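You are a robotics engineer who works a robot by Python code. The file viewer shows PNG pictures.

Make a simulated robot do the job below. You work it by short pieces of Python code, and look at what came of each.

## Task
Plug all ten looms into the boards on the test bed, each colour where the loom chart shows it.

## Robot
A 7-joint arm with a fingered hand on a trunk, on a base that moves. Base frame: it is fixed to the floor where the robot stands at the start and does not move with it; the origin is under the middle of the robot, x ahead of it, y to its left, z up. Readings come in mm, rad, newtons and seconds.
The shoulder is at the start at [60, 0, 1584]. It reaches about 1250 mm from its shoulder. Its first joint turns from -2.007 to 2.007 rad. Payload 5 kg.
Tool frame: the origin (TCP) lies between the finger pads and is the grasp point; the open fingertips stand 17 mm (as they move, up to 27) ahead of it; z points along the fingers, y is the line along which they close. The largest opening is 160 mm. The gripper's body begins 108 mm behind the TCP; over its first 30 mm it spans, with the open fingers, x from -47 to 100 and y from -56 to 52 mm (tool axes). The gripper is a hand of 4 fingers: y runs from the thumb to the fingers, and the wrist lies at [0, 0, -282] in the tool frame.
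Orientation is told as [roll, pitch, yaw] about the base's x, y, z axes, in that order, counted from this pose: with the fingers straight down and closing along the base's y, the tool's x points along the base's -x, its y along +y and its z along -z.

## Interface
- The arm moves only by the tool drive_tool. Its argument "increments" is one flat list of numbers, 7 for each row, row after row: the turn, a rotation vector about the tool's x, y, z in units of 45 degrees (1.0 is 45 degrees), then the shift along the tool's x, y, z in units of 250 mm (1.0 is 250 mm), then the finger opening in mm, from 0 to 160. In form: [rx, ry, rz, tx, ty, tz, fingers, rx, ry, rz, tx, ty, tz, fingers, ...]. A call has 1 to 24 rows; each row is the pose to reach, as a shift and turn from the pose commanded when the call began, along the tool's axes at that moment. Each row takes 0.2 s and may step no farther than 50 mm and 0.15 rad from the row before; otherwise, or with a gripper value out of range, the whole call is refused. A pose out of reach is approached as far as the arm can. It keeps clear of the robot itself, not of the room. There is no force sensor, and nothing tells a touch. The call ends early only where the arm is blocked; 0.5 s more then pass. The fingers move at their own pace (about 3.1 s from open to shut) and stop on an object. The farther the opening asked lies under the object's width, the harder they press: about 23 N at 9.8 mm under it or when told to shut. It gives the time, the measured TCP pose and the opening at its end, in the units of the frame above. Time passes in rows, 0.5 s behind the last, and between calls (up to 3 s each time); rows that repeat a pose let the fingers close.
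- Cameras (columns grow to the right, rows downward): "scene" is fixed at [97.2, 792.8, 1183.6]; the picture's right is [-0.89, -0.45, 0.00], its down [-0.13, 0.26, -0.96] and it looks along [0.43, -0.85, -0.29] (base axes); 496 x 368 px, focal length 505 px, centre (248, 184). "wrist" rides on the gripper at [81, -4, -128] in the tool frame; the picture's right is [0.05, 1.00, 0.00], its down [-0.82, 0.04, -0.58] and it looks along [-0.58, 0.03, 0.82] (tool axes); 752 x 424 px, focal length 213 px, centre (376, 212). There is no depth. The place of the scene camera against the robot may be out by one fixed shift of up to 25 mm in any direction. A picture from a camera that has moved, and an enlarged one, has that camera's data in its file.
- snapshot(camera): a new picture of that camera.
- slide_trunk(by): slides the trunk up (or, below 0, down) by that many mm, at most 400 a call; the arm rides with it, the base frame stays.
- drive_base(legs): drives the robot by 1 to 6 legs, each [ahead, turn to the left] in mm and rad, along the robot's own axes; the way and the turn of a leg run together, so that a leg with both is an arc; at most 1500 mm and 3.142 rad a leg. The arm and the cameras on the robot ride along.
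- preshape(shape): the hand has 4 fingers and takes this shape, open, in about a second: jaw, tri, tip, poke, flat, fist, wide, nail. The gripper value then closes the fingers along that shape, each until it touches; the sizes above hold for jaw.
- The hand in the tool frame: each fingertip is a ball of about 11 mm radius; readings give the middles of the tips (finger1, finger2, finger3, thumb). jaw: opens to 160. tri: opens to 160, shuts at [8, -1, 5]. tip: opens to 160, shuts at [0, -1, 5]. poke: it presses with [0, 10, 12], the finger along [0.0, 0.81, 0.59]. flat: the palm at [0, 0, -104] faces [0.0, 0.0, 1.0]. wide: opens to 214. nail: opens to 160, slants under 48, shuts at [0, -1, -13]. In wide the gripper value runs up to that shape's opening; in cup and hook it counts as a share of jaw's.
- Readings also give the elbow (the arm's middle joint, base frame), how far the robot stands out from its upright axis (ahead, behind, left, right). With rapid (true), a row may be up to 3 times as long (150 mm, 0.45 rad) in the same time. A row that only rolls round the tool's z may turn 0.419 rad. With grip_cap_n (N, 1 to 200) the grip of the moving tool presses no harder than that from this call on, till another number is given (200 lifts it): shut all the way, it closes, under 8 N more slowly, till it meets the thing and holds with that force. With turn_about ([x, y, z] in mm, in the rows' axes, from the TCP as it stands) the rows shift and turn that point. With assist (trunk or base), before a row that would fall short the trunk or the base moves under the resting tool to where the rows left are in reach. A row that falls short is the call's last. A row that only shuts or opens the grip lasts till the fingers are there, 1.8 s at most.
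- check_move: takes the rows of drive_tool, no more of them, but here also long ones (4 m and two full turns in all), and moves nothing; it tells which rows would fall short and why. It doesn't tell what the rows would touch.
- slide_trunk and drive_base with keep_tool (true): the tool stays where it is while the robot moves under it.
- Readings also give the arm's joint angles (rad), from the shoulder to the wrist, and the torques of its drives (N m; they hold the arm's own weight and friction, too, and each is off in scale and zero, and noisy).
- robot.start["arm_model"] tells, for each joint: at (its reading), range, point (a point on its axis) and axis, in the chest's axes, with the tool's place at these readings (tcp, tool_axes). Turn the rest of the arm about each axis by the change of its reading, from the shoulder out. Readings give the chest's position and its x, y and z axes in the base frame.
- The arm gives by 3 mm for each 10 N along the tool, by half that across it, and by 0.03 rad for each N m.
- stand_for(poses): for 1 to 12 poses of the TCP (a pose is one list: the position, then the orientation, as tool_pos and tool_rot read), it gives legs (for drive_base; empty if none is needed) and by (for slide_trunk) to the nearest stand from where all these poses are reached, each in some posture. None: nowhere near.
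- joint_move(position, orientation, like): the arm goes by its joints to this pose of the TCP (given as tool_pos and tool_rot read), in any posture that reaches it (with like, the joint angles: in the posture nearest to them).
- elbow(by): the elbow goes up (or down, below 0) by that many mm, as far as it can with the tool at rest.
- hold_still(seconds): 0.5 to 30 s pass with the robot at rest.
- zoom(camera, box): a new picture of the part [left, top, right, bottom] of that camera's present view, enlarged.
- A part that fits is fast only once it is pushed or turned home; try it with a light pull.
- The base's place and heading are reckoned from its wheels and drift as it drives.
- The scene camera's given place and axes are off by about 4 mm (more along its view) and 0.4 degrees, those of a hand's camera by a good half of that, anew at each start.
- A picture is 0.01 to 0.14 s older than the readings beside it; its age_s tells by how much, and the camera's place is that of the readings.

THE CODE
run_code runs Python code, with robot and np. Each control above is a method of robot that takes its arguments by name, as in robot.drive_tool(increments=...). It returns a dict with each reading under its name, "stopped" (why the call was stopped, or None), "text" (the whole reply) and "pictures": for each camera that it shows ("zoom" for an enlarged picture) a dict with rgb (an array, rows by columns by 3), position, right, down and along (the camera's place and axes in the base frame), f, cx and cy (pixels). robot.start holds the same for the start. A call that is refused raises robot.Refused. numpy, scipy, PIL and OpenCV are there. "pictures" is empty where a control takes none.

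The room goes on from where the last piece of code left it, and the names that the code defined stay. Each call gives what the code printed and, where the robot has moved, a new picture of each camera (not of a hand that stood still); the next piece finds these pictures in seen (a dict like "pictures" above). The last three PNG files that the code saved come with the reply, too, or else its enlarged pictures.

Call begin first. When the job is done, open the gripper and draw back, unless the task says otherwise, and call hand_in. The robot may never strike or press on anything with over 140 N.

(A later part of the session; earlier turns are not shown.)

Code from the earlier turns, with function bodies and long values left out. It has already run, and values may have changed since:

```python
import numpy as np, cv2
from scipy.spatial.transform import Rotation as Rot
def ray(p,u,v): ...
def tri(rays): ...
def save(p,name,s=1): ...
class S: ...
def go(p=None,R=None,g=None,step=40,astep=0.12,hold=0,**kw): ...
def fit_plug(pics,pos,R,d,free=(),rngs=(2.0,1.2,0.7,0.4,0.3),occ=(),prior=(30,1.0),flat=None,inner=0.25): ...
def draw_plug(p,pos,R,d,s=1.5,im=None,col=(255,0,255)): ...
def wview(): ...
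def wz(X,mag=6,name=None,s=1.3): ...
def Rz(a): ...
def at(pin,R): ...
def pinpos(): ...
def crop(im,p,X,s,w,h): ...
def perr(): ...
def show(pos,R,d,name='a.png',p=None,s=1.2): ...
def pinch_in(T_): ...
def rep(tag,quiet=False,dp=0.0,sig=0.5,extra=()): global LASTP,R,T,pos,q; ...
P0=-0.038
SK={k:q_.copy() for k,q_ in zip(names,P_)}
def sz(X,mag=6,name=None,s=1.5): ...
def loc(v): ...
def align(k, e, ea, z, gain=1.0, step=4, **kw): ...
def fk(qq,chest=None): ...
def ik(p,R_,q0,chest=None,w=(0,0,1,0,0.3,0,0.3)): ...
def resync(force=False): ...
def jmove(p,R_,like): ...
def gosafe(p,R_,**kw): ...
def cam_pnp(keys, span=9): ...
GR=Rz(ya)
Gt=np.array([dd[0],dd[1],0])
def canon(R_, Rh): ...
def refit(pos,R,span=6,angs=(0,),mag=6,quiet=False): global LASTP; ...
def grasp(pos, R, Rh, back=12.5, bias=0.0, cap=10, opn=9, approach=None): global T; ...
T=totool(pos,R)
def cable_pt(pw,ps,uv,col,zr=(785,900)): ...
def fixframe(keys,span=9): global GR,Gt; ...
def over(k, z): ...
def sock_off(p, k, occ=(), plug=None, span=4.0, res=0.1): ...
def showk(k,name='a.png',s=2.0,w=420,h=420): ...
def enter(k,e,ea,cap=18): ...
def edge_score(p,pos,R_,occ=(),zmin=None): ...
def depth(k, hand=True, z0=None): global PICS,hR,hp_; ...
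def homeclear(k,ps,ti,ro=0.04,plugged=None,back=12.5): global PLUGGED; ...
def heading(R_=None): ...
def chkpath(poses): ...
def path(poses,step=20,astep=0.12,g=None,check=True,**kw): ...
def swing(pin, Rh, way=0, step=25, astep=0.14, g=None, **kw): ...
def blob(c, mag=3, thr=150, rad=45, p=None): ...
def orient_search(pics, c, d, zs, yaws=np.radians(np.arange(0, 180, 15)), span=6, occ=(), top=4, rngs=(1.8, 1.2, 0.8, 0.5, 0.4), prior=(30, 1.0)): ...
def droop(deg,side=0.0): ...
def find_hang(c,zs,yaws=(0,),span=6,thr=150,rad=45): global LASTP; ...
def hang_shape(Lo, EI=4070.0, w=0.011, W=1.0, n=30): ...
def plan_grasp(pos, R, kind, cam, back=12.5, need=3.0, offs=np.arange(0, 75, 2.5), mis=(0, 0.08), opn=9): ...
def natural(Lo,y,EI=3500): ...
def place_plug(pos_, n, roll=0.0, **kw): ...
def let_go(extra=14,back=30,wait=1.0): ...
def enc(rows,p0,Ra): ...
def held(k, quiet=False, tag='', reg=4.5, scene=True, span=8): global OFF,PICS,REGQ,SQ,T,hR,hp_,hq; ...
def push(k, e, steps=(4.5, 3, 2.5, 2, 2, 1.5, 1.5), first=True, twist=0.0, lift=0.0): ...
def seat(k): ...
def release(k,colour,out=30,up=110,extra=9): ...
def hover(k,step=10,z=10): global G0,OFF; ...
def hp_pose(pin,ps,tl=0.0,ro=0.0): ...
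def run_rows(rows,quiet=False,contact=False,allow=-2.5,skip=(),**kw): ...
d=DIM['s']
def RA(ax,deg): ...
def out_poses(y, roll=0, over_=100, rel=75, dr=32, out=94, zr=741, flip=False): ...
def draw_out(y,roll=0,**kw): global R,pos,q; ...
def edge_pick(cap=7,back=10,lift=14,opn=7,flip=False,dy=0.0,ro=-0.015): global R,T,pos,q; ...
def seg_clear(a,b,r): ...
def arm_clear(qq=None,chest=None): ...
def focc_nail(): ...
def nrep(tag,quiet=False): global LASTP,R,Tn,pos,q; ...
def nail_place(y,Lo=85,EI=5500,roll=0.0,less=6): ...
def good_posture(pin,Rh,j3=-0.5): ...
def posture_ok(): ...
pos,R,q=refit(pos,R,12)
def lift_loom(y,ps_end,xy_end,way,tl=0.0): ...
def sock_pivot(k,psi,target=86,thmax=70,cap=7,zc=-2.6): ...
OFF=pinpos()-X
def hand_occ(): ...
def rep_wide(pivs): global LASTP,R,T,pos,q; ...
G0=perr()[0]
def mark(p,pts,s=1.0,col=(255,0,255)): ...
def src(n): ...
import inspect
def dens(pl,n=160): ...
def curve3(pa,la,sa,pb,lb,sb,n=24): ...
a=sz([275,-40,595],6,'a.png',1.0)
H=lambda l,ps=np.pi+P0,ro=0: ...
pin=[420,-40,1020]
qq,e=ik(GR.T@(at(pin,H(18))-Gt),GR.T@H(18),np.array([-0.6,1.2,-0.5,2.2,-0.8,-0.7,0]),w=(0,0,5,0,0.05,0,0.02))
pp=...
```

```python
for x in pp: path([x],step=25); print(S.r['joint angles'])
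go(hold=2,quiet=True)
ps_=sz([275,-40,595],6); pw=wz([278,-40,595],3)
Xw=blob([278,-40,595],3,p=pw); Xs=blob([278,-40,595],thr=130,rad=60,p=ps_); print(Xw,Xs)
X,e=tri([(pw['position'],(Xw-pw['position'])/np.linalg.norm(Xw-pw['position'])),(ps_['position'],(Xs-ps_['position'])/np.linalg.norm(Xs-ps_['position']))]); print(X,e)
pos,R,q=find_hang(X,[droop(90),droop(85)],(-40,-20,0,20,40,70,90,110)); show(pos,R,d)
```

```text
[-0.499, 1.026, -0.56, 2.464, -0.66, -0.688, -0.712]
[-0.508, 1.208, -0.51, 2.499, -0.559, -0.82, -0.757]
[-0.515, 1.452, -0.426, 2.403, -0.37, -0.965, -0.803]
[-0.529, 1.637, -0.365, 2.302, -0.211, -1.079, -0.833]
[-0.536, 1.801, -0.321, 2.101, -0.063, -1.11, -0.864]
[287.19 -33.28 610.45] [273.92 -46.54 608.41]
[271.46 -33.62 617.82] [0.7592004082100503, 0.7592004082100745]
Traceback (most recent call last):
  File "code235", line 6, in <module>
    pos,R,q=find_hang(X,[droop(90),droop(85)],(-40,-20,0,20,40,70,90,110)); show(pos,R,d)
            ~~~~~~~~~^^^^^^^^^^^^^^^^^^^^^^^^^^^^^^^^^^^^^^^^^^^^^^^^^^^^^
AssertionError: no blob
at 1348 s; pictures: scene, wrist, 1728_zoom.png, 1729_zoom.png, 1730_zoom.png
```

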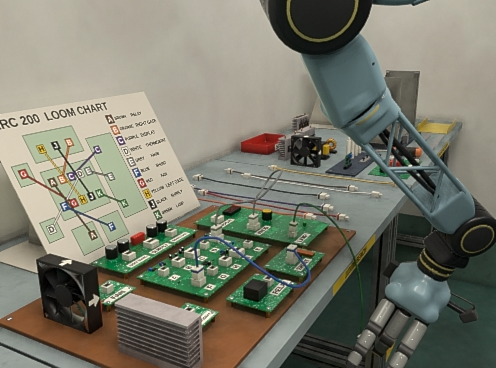

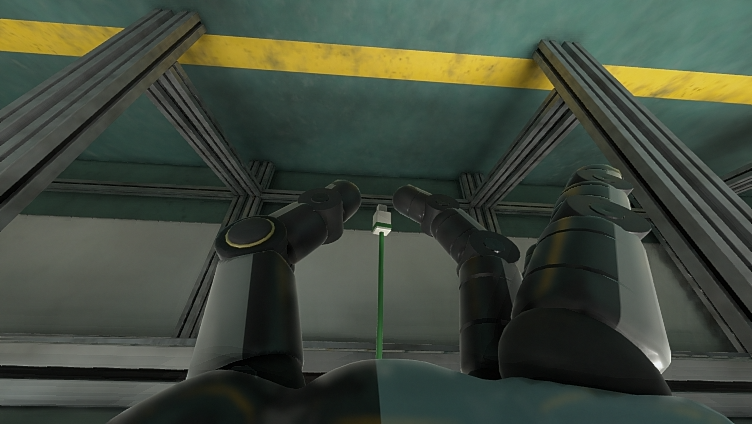

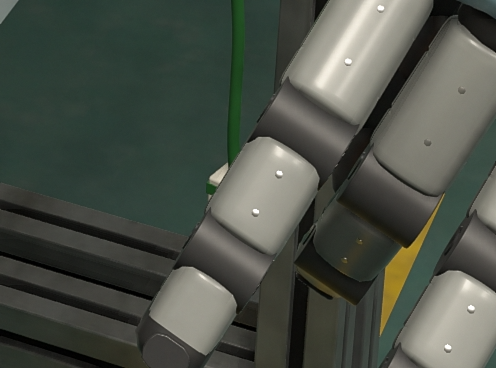

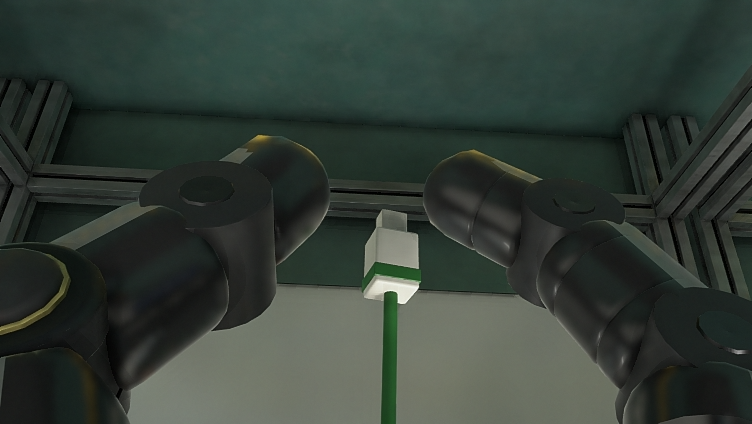

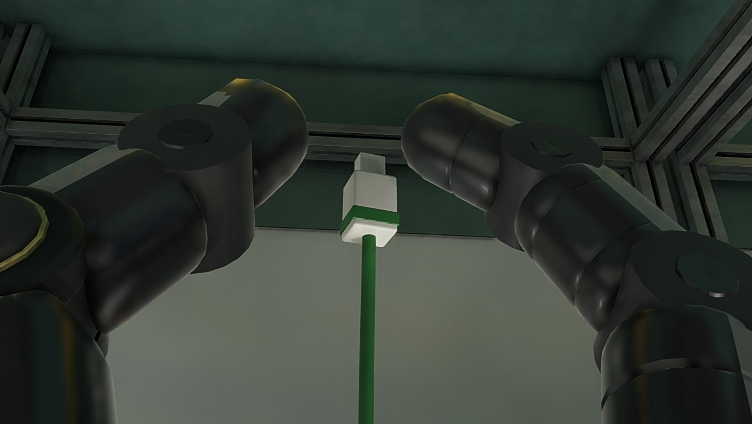

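```python
X,e=tri([ray(pw,391,256),ray(a,234,210)]); print(X,e)
LASTP=wz(X,6)
r=orient_search([LASTP],X,d,[droop(90)],np.radians([-40,-20,0,20,40,70,90,110]),5,hand_occ(),prior=(25,1.0)); pos,R=r[0],r[1]
print(pos,R.T,r[3])
r2=fit_plug([LASTP,a],pos,R,d,rngs=(2,1.2,0.7,0.4,0.3)); print(r2[0],r2[1].T,r2[3])
save(np.hstack([crop(draw_plug(LASTP,pos,R,d,2),LASTP,pos,2,420,500),crop(draw_plug(a,r2[0],r2[1],d,2),a,pos,2,420,500)]),'a.png')
```

```text
[279.21 -35.23 609.45] [0.10623927947990014, 0.10623927947992318]
[276.41 -35.26 605.18] [[-0.96  0.29  0.  ]
 [ 0.29  0.96  0.  ]
 [-0.    0.   -1.  ]] 0.9353441490211348
[279.47 -35.4  603.77] [[-0.96  0.3  -0.01]
 [ 0.3   0.96 -0.  ]
 [ 0.01 -0.01 -1.  ]] 0.7445371818563998
at 1348 s; pictures: a.png
```

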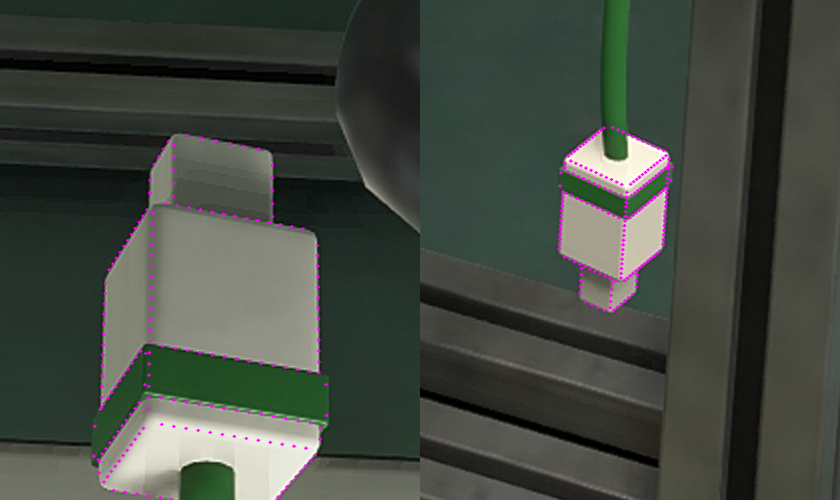

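```python
k='K'
Rh=plan_grasp(pos,R,'w',-1,back=13,mis=(0,.08,.15),need=5)
for tl in (15,20,25,30): print(tl,homeclear('K',np.pi,-np.radians(tl),0,13))
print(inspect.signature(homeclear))
```

```text
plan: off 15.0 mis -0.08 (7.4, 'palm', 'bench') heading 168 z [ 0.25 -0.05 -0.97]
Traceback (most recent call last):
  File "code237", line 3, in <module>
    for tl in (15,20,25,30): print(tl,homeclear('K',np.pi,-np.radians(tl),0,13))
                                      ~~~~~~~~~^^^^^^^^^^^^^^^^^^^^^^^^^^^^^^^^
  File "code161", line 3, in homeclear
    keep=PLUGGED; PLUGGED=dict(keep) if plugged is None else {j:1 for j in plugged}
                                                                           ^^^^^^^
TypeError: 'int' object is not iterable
at 1348 s; pictures: none, as the robot has not moved
```

```python
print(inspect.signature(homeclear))
for ps in (np.pi,0):
  for tl in (15,20,25,28,32): print(ps,tl,[homeclear('K',ps,-np.radians(tl),ro,None,13) for ro in (0,0.08)])
Rh=plan_grasp(pos,R,'w',-1,back=13,mis=(0,.08,.15),need=5,offs=[26])
```

```text
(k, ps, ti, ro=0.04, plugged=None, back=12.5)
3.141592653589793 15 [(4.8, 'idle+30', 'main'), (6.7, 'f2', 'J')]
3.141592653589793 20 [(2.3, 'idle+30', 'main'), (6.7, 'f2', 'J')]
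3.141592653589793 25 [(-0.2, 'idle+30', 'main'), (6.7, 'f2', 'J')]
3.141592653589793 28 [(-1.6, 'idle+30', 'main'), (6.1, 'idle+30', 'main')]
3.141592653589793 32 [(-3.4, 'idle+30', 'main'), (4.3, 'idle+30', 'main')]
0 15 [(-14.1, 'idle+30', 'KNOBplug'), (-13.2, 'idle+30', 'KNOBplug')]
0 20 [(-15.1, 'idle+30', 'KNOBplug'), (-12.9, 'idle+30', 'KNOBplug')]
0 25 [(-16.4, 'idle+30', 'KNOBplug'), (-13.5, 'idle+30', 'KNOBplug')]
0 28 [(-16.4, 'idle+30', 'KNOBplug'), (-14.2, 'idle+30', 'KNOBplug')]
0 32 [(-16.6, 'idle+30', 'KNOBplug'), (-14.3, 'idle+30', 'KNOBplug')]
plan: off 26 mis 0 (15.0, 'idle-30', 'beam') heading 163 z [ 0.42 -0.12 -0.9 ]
at 1348 s; pictures: none, as the robot has not moved
```

```python
grasp(pos,R,Rh,back=12.5,cap=10); show(pos,R,d)
```

```text
clear [(15.3, 'idle-30', 'beam'), (23.2, 'idle-30', 'bench')] [(20.9, 'idle-30', 'beam'), (24.0, 'idle-30', 'bench')]
plug [275.74 -34.84 605.67] nose [ 0.01 -0.   -1.  ] width [0.29 0.96 0.  ] q 0.88
around [  0.13  -0.11 -12.25] 0.87
closed g 8.8 pin [ -2.46   0.11 -13.62] piv 55.4 wdir [-0.01  1.    0.06] q 0.88 idle [98.3  3.1] [98.8  3.1]
at 1353 s; pictures: scene, wrist, a.png
```

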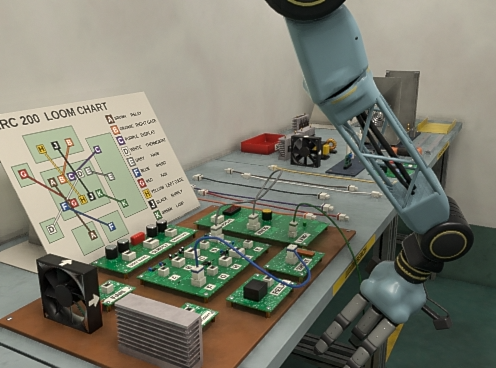

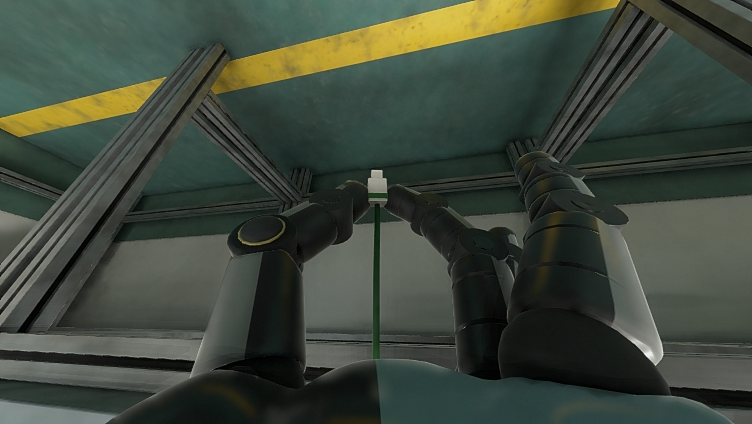

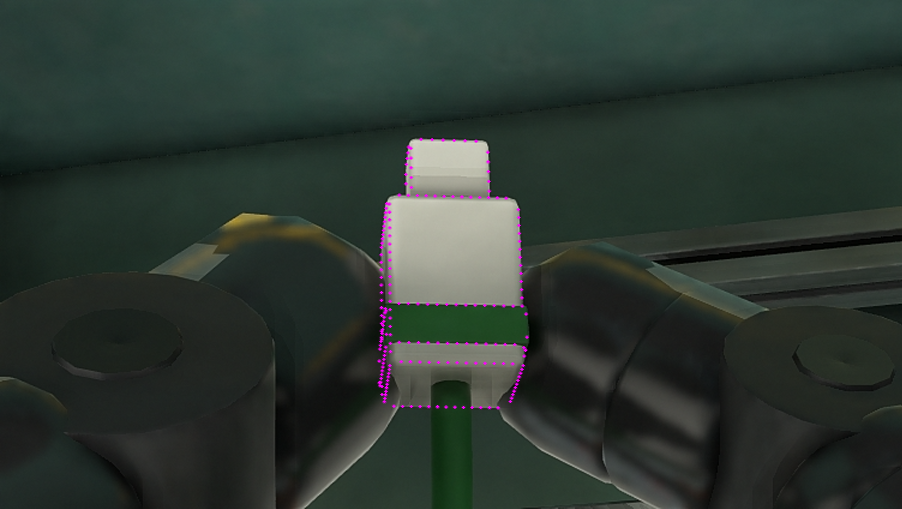

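```python
for i in range(2):
    go(hold=10,quiet=True); rep('wait',sig=2.0)
print(pos,R[:,2]); show(pos,R,d); print(S.r['fingertips'])
```

```text
wait g 8.8 pin [ -3.2    0.16 -13.23] piv 55.8 wdir [-0.01  1.    0.06] q 0.89 idle [93.7  5.5] [94.5  4.4]
wait g 8.8 pin [ -3.33   0.19 -13.16] piv 55.9 wdir [-0.01  1.    0.06] q 0.89 idle [93.7  5.5] [94.5  4.4]
[270.62 -33.81 605.89] [-0.15  0.   -0.99]
[[29.5, 93.7, 5.5], [0.3, 13.9, 6.3], [-30.4, 94.5, 4.4], [0.2, -17.0, 3.8]]
at 1358 s; pictures: scene, wrist, a.png
```

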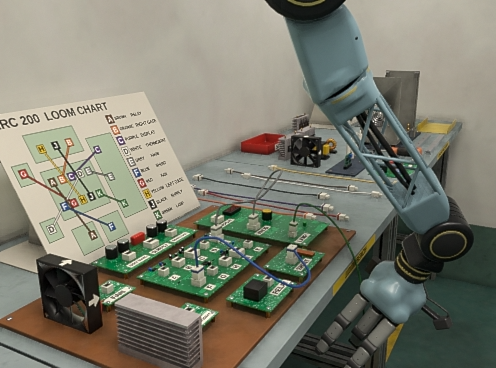

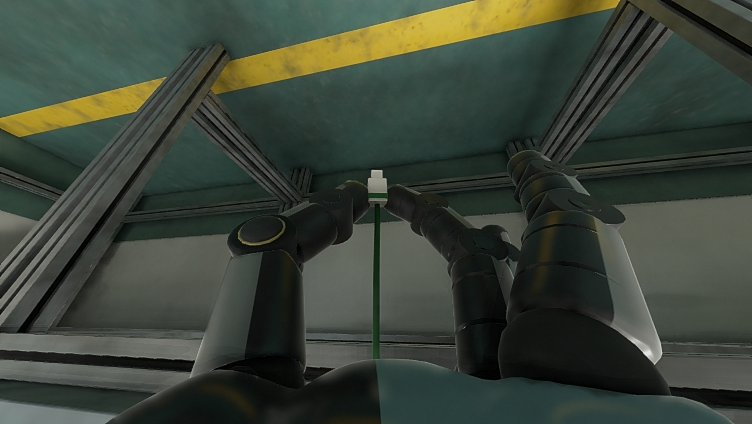

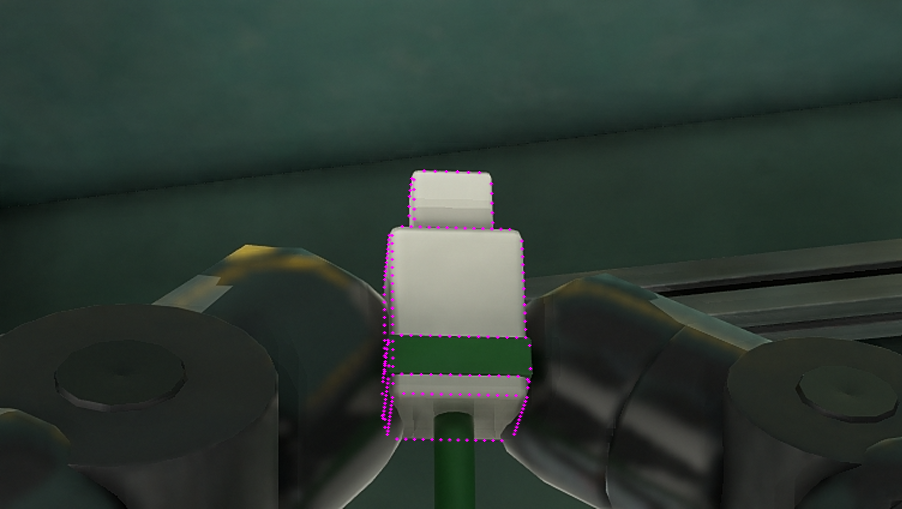

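```python
go(g=22,hold=4,quiet=True); pin0=pinpos()
go(at(pin0+Rh[:,0]*16-Rh[:,2]*6,Rh),Rh,step=5,quiet=True,hold=10)
pos=np.array([276,-35,605.]); R=canon(r2[1],Rh)
pos,R,q=refit(pos,R,6); p1=LASTP
go(at(pin0+Rh[:,0]*20-Rh[:,2]*6+[0,0,-45],Rh),Rh,step=10,quiet=True,hold=4); pos2,R2,q=refit(pos,R,6); p2=LASTP
go(at(pin0+Rh[:,0]*35+[0,0,40],Rh),Rh,step=10,quiet=True,hold=4); pos3,R3,q=refit(pos,R,6); p3=LASTP
r=fit_plug([p1,p2,p3],pos,R,d,rngs=(1.5,1,0.6,0.4,0.3)); print(r[0],r[1].T,r[3])
print(tri([(p_['position'],(x-p_['position'])/np.linalg.norm(x-p_['position'])) for p_,x in ((p1,pos),(p2,pos2),(p3,pos3))]))
show(pos3,R3,d)
```

```text
plug [274.72 -34.45 603.16] nose [-0.1  0.  -1. ] width [-0.09  1.    0.01] q 0.93
plug [276.37 -35.13 604.41] nose [-0.09  0.   -1.  ] width [-0.1   0.99  0.01] q 0.62
plug [274.92 -35.51 603.8 ] nose [-0.09  0.   -1.  ] width [-0.09  1.    0.01] q 0.95
[276.91 -34.98 601.96] [[-0.99 -0.12  0.09]
 [-0.12  0.99  0.01]
 [-0.09  0.   -1.  ]] 0.2760827320401846
(array([271.76, -34.08, 605.78]), [0.6985079081391673, 0.18951012042054835, 0.7318957645764262])
at 1368 s; pictures: scene, wrist, a.png
```

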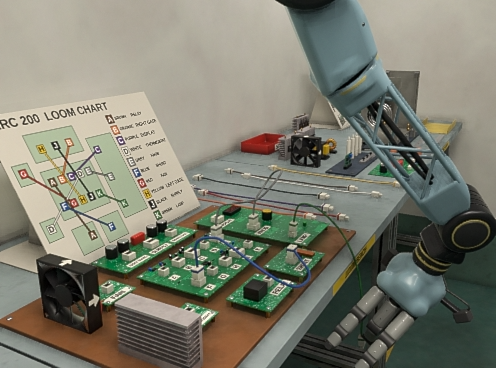

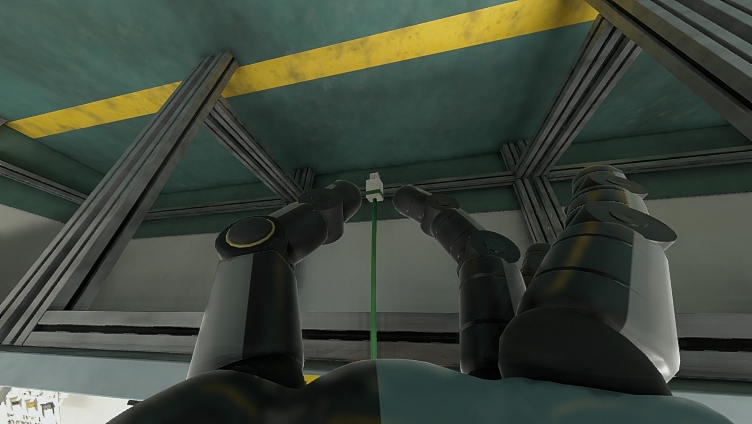

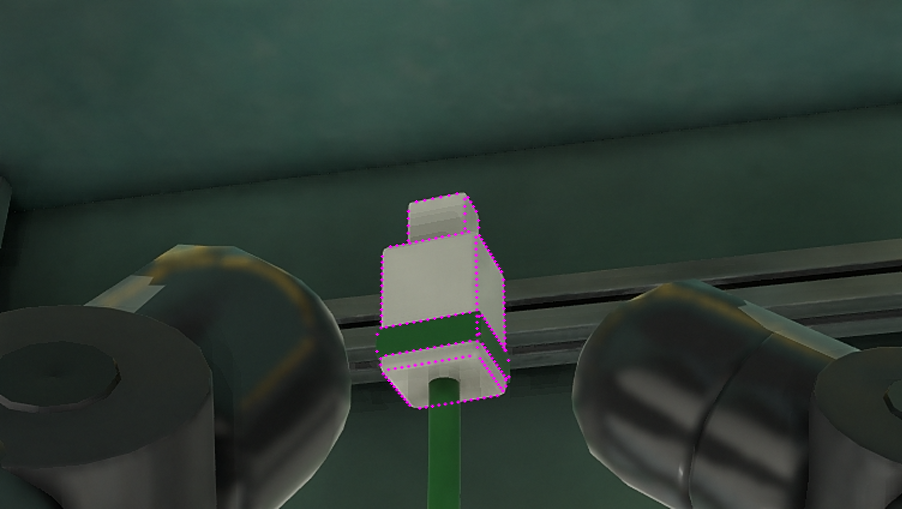

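```python
pos,R=pos3,R3
Rh=plan_grasp(pos,R,'w',-1,back=13,mis=(0,.08,.15),need=5,offs=[30])
grasp(pos,R,Rh,back=12.5,cap=3,opn=5); rep('cap3',sig=2.5); show(pos,R,d,'a.png')
go(hold=3,grip_cap_n=10,quiet=True); rep('cap10',sig=2.5); show(pos,R,d,'b.png')
```

```text
plan: off 30 mis 0 (31.1, 'palm', 'bench') heading 185 z [ 0.42  0.04 -0.91]
clear [(31.2, 'palm', 'bench'), (48.0, 'idle-30', 'beam')] [(31.2, 'palm', 'bench'), (44.9, 'idle-30', 'beam')]
plug [273.59 -35.05 604.47] nose [-0.09  0.   -1.  ] width [-0.09  1.    0.01] q 0.84
around [  0.19  -0.6  -11.71] 0.87
closed g 8.2 pin [  0.98   0.42 -13.06] piv 59.9 wdir [-0.01  1.    0.02] q 0.85 idle [111.4  -4.6] [111.1  -5.8]
cap3 g 8.2 pin [  1.81   0.35 -13.53] piv 59.6 wdir [-0.01  1.    0.02] q 0.91 idle [111.4  -4.6] [111.1  -5.8]
cap10 g 8.5 pin [  1.64   0.15 -13.13] piv 59.5 wdir [-0.01  1.    0.05] q 0.94 idle [98.5  2.8] [98.8  3.2]
at 1374 s; pictures: scene, wrist, a.png, b.png
```

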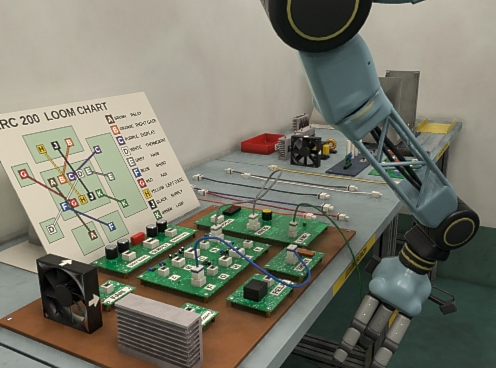

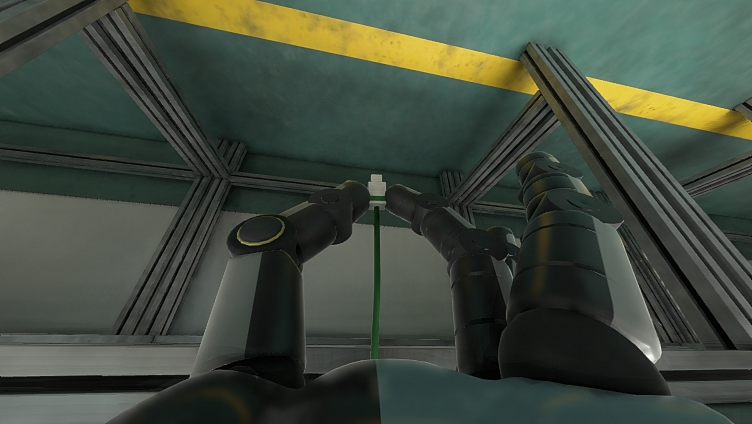

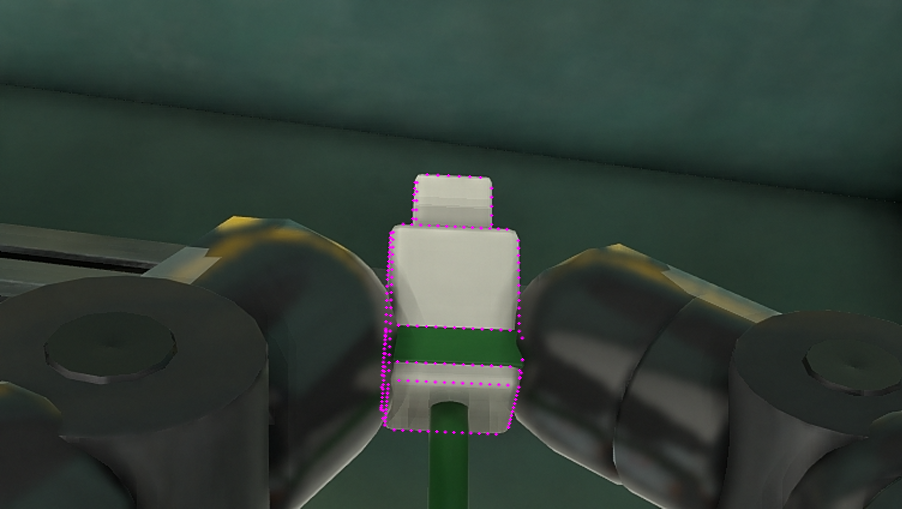

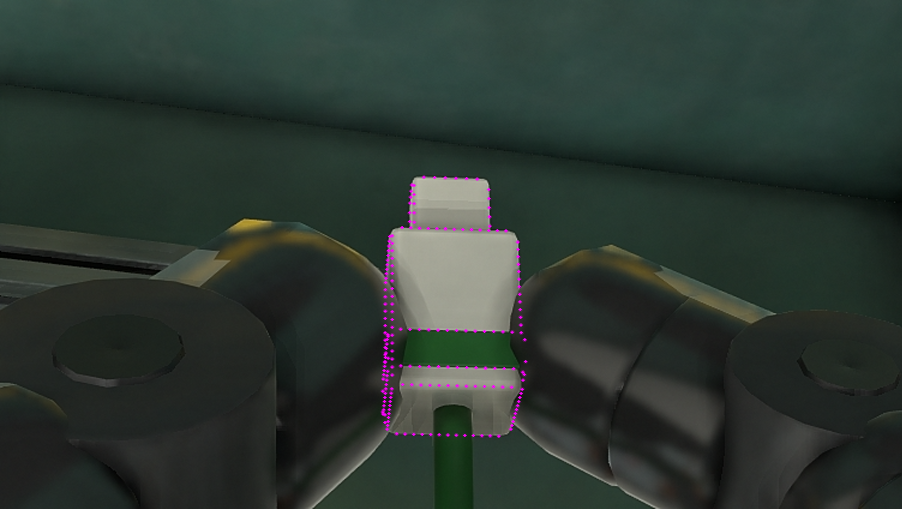

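```python
pp=[(at([262,-35,640],H(26)),H(26)),(at([243,-32,710],H(21)),H(21)),(at([238,-20,790],H(15)),H(15)),(at([258,0,870],H(12)),H(12)),(at([330,30,930],H(15)),H(15)),(at([400,47,915],H(22)),H(22))]
path(pp,step=14,astep=0.06); go(hold=3,quiet=True); rep('carried'); print(S.r['joint angles'])
a=sz([420,10,870],2.5,'a.png',1.8)
```

```text
carried g 8.5 pin [  1.72   0.14 -13.2 ] piv 59.5 wdir [-0.01  1.    0.06] q 0.88 idle [95.2  4.7] [93.3  5.2]
[-0.628, 1.005, -0.48, 2.34, -0.464, -0.565, -0.689]
at 1384 s; pictures: scene, wrist, a.png
```

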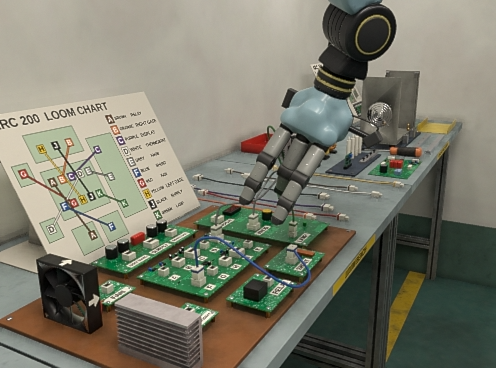

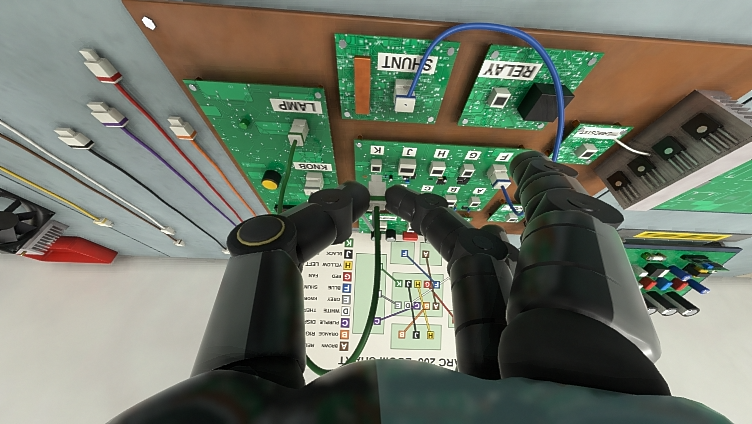

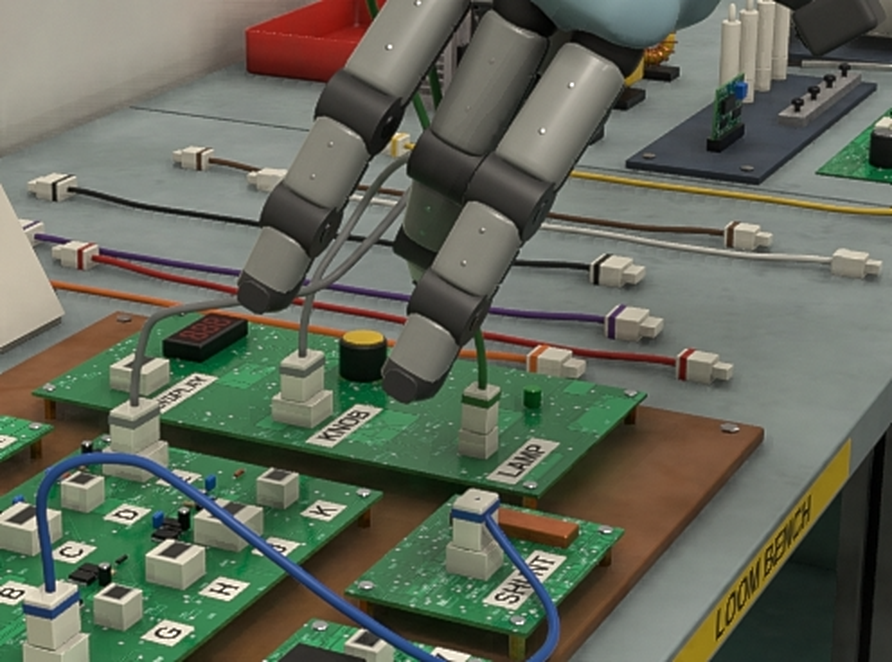

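```python
p_,Rk=over('K',14); gosafe(p_+[-32,0,6],Rk,step=10,astep=0.06,quiet=True)
e,ea=hover('K',step=6); showk('K')
```

```text
clear when home [(1.5, 'idle+30', 'main'), (8.8, 'f2', 'J'), (11.7, 'f2nail', 'parts1')]
<string>:25: RuntimeWarning: invalid value encountered in scalar divide
<string>:26: RuntimeWarning: invalid value encountered in scalar divide
weak depth nan at nan
 tip [ 3.24 -0.21 10.07] ang [-0.2 -0.4 -0.1] q 0.86 reg 29 25 dq nan pin [  1.62   0.13 -13.15] piv 60 OFF [-3.16  0.26  0.  ] g 8.5
weak depth nan at nan
 tip [-0.19 -0.26  4.44] ang [0.1 0.1 0.1] q 0.91 reg 14 25 dq nan pin [  1.7    0.12 -13.21] piv 60 OFF [-2.94  0.55  0.  ] g 8.5
at 1388 s; pictures: scene, wrist, a.png
```

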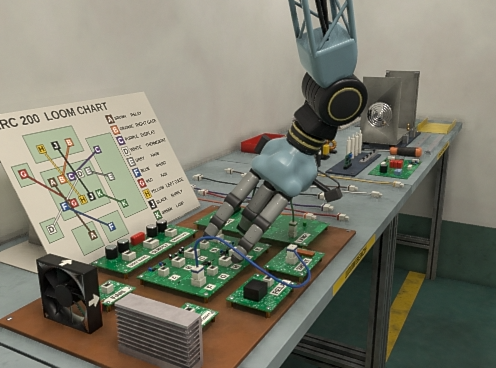

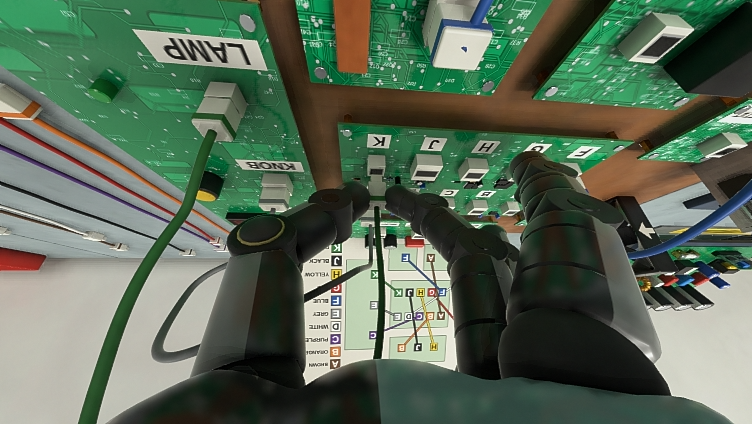

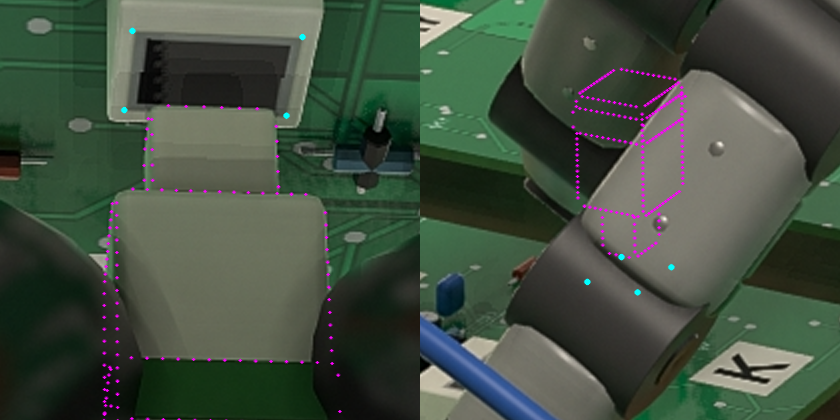

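```python
print(src('cam_pnp'))
Q,t,s=cam_pnp(['K','J','H','RELAY','THERMO'],6); c=wview()['position']
print('at K',Q@SK['K']+t-SK['K'],'cam',Q@c+t-c,s.x,np.abs(s.fun[:-6]).max()); print(perr())
save(PICS[0],'a.png')
```

```text
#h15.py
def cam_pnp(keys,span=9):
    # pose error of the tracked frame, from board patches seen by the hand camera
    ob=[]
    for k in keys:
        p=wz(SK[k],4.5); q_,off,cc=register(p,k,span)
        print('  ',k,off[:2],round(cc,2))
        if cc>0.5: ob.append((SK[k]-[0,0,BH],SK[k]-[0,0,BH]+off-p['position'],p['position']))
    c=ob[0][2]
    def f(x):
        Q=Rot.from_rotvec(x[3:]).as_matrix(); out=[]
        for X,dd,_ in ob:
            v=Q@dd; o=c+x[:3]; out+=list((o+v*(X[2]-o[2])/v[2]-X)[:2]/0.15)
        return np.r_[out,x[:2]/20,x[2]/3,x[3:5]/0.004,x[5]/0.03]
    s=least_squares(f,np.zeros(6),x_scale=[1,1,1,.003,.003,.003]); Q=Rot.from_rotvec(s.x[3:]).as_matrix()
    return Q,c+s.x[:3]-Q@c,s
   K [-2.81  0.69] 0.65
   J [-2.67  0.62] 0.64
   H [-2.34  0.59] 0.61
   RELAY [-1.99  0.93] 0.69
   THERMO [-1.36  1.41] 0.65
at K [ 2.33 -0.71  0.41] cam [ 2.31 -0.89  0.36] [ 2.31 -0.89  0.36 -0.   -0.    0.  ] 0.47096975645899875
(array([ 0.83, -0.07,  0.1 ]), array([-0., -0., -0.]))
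at 1388 s; pictures: a.png
```

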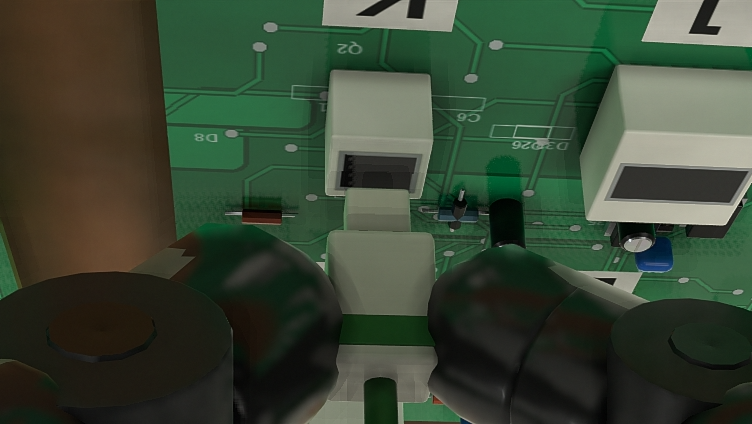

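```python
code='''
def wdepth(k,reg=5):
    # height of the held plug's tip in socket k from the hand camera alone, taking the nose to be in the mouth
    global OFF
    keep=OFF.copy(); e,ea=held(k,quiet=True,scene=False,reg=reg); r_=Rz(-P0)@(SK[k]-PICS[0]['position']); h=r_[:2]/np.linalg.norm(r_[:2])
    z=e[2]-(e[:2]@h)*r_[2]/np.linalg.norm(r_[:2]); OFF=keep
    print('  wrist: tip %.1f'%z,'raw',e,'ang',np.degrees(ea).round(1),'q %.2f'%hq,'reg %.0f %.0f'%REGQ,'pin',pinch_in(T),'give',perr()[0]-G0,'g',S.g); return z
def down(s,lift=0.0,twist=0.0,dx=(0,0)):
    Q=Rz(twist)@Rot.from_rotvec(-lift*S.cR[:,0]*[1,1,0]/np.linalg.norm(S.cR[:2,0])).as_matrix(); pp=pinpos()
    go(pp+Q@(S.cp-pp)+loc([dx[0],dx[1],-s]),Q@S.cR,step=1.2,astep=0.025,quiet=True,contact=True)
'''
open('/workdir/runs/start0/h27.py','a').write(code); exec(code)
OFF=np.array([-2.35,0.55,-0.42]); e,ea=held('K',scene=False)
align('K',e,ea,1.5,grip_cap_n=14,hold=1); e,ea=held('K',scene=False)
down(3.0,dx=-0.7*e[:2]); wdepth('K'); showk('K','a.png')
down(1.5); wdepth('K'); showk('K','b.png')
```

```text
tip [-0.72 -0.34  4.82] ang [0.  0.2 0. ] q 0.92 reg 14 25 dq 0.00 pin [  1.77   0.12 -13.24] piv 60 OFF [-2.34  0.6  -0.42] g 8.5
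 tip [-1.   -0.13  1.52] ang [-0.1 -0.1 -0. ] q 0.92 reg 14 22 dq 0.00 pin [  1.77   0.22 -13.22] piv 60 OFF [-1.3   0.55 -0.42] g 7.8
  wrist: tip -0.8 raw [ 0.98  0.13 -1.45] ang [-0.   1.1 -0.2] q 0.88 reg 14 20 pin [  1.84   0.07 -13.16] give [ 1.68 -0.19  2.01] g 7.5
  wrist: tip -1.9 raw [ 1.29  0.14 -2.73] ang [-0.5  0.4 -0.3] q 0.94 reg 13 17 pin [  1.78   0.07 -12.96] give [-0.    0.62  0.1 ] g 7.6
at 1390 s; pictures: scene, wrist, a.png, b.png
```

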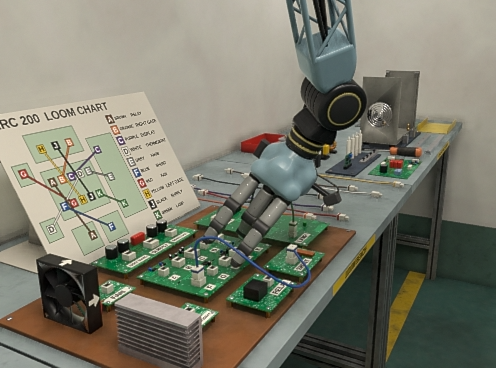

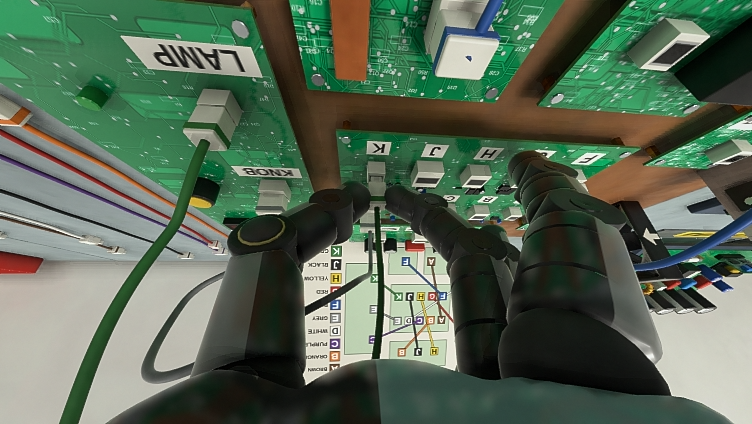

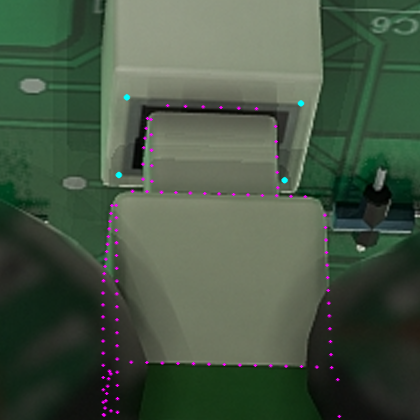

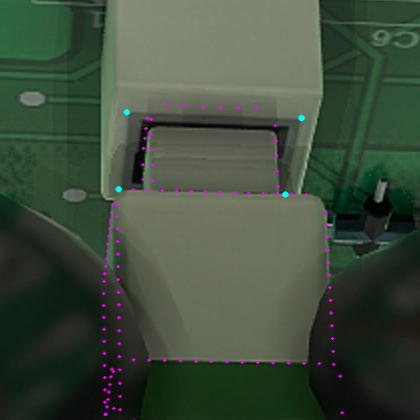

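```python
down(2.0,lift=0.06); z=wdepth('K')
for s in (2.5,2,2,1.5,1.5,1.5):
    down(s); z=wdepth('K')
    if z<-7.3 or S.g<6: break
showk('K','b.png')
```

```text
wrist: tip -2.7 raw [ 2.82  0.46 -4.55] ang [ 1.8 -0.9 -1.1] q 0.84 reg 14 10 pin [  1.77   0.07 -12.82] give [-1.51 -1.21  1.32] g 7.6
  wrist: tip -3.7 raw [ 5.05  0.93 -6.93] ang [ 1.4 -1.  -1.1] q 0.88 reg 13 8 pin [  1.88  -0.02 -12.71] give [-1.32 -2.11  3.22] g 7.9
  wrist: tip -6.0 raw [ 4.57  1.09 -8.9 ] ang [ 1.6 -0.7 -1. ] q 0.93 reg 14 4 pin [  1.91  -0.09 -12.67] give [-2.09 -0.81  2.02] g 7.9
weak registration (np.float32(1.9044892), np.float32(2.6632092)) [-3.89  3.75  0.  ]
  wrist: tip -11.1 raw [ -0.43   0.96 -10.96] ang [ 1.8  0.8 -1.2] q 0.92 reg 2 3 pin [  1.96  -0.14 -12.68] give [ 0.19 -2.23  3.33] g 7.9
at 1393 s; pictures: scene, wrist, b.png
```

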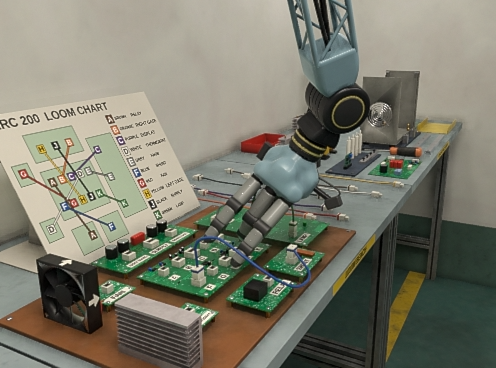

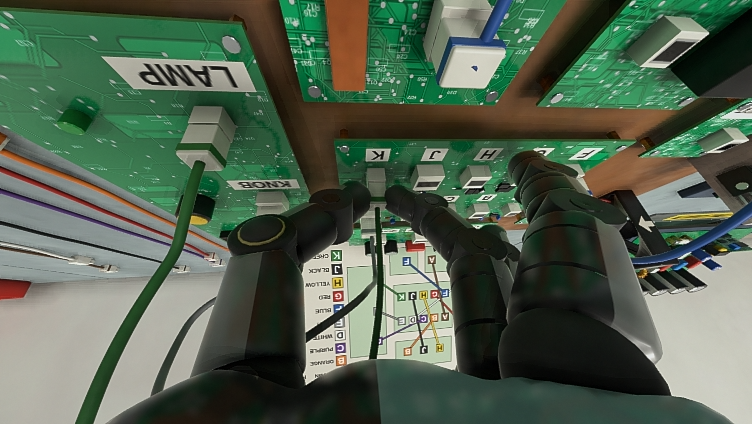

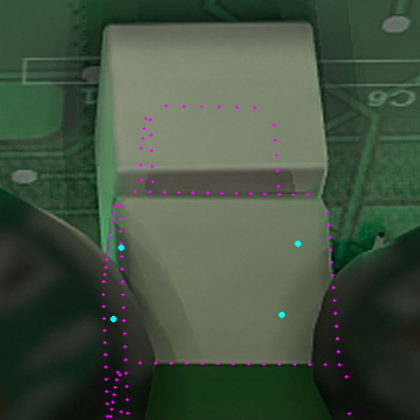

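```python
def wpic(k,s=2.0,w=360,h=420):
    p=wz(SK[k]+OFF,6); return crop(cv2.resize(np.ascontiguousarray(p['rgb']),None,fx=s,fy=s,interpolation=cv2.INTER_CUBIC),p,SK[k]+OFF+[0,0,3],s,w,h)
ims=[]
down(2.0); ims.append(wpic('K')); print(perr()[0]-G0,S.g)
down(1.2); ims.append(wpic('K')); print(perr()[0]-G0,S.g)
g0=(perr()[0]-G0)[2]; down(-(g0+2.3)); ims.append(wpic('K')); print(perr()[0]-G0,S.g)
save(np.hstack(ims),'a.png')
```

```text
[0.14 0.67 2.43] 8.3
[0.14 0.67 3.53] 8.4
[-1.27  0.28 -0.61] 7.9
at 1395 s; pictures: scene, wrist, a.png
```

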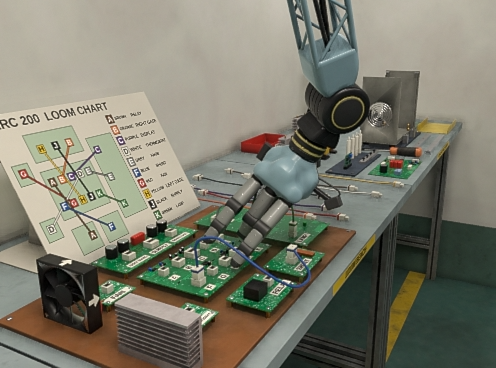

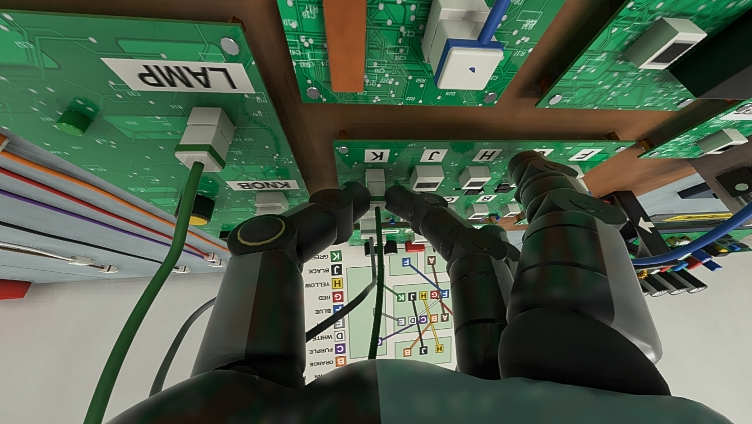

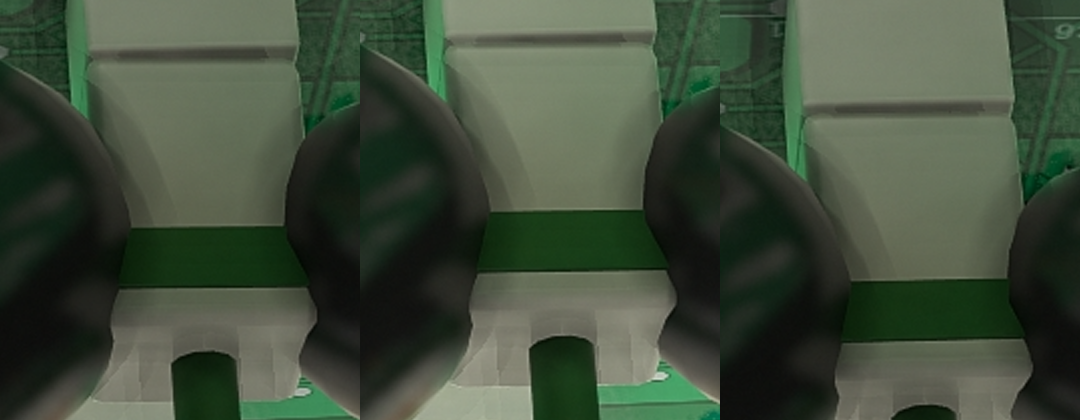

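```python
down(-1.5); im=wpic('K'); print(perr()[0]-G0,S.g)
release('K','green',out=35,up=130)
a=sz([480,20,860],2.5,'a.png',1.8); save(im,'b.png')
```

```text
[ 0.21 -1.13 -0.9 ] 7.7
home? K (np.float64(-8.5), np.float64(2.14))
at 1404 s; pictures: scene, wrist, a.png, b.png
```

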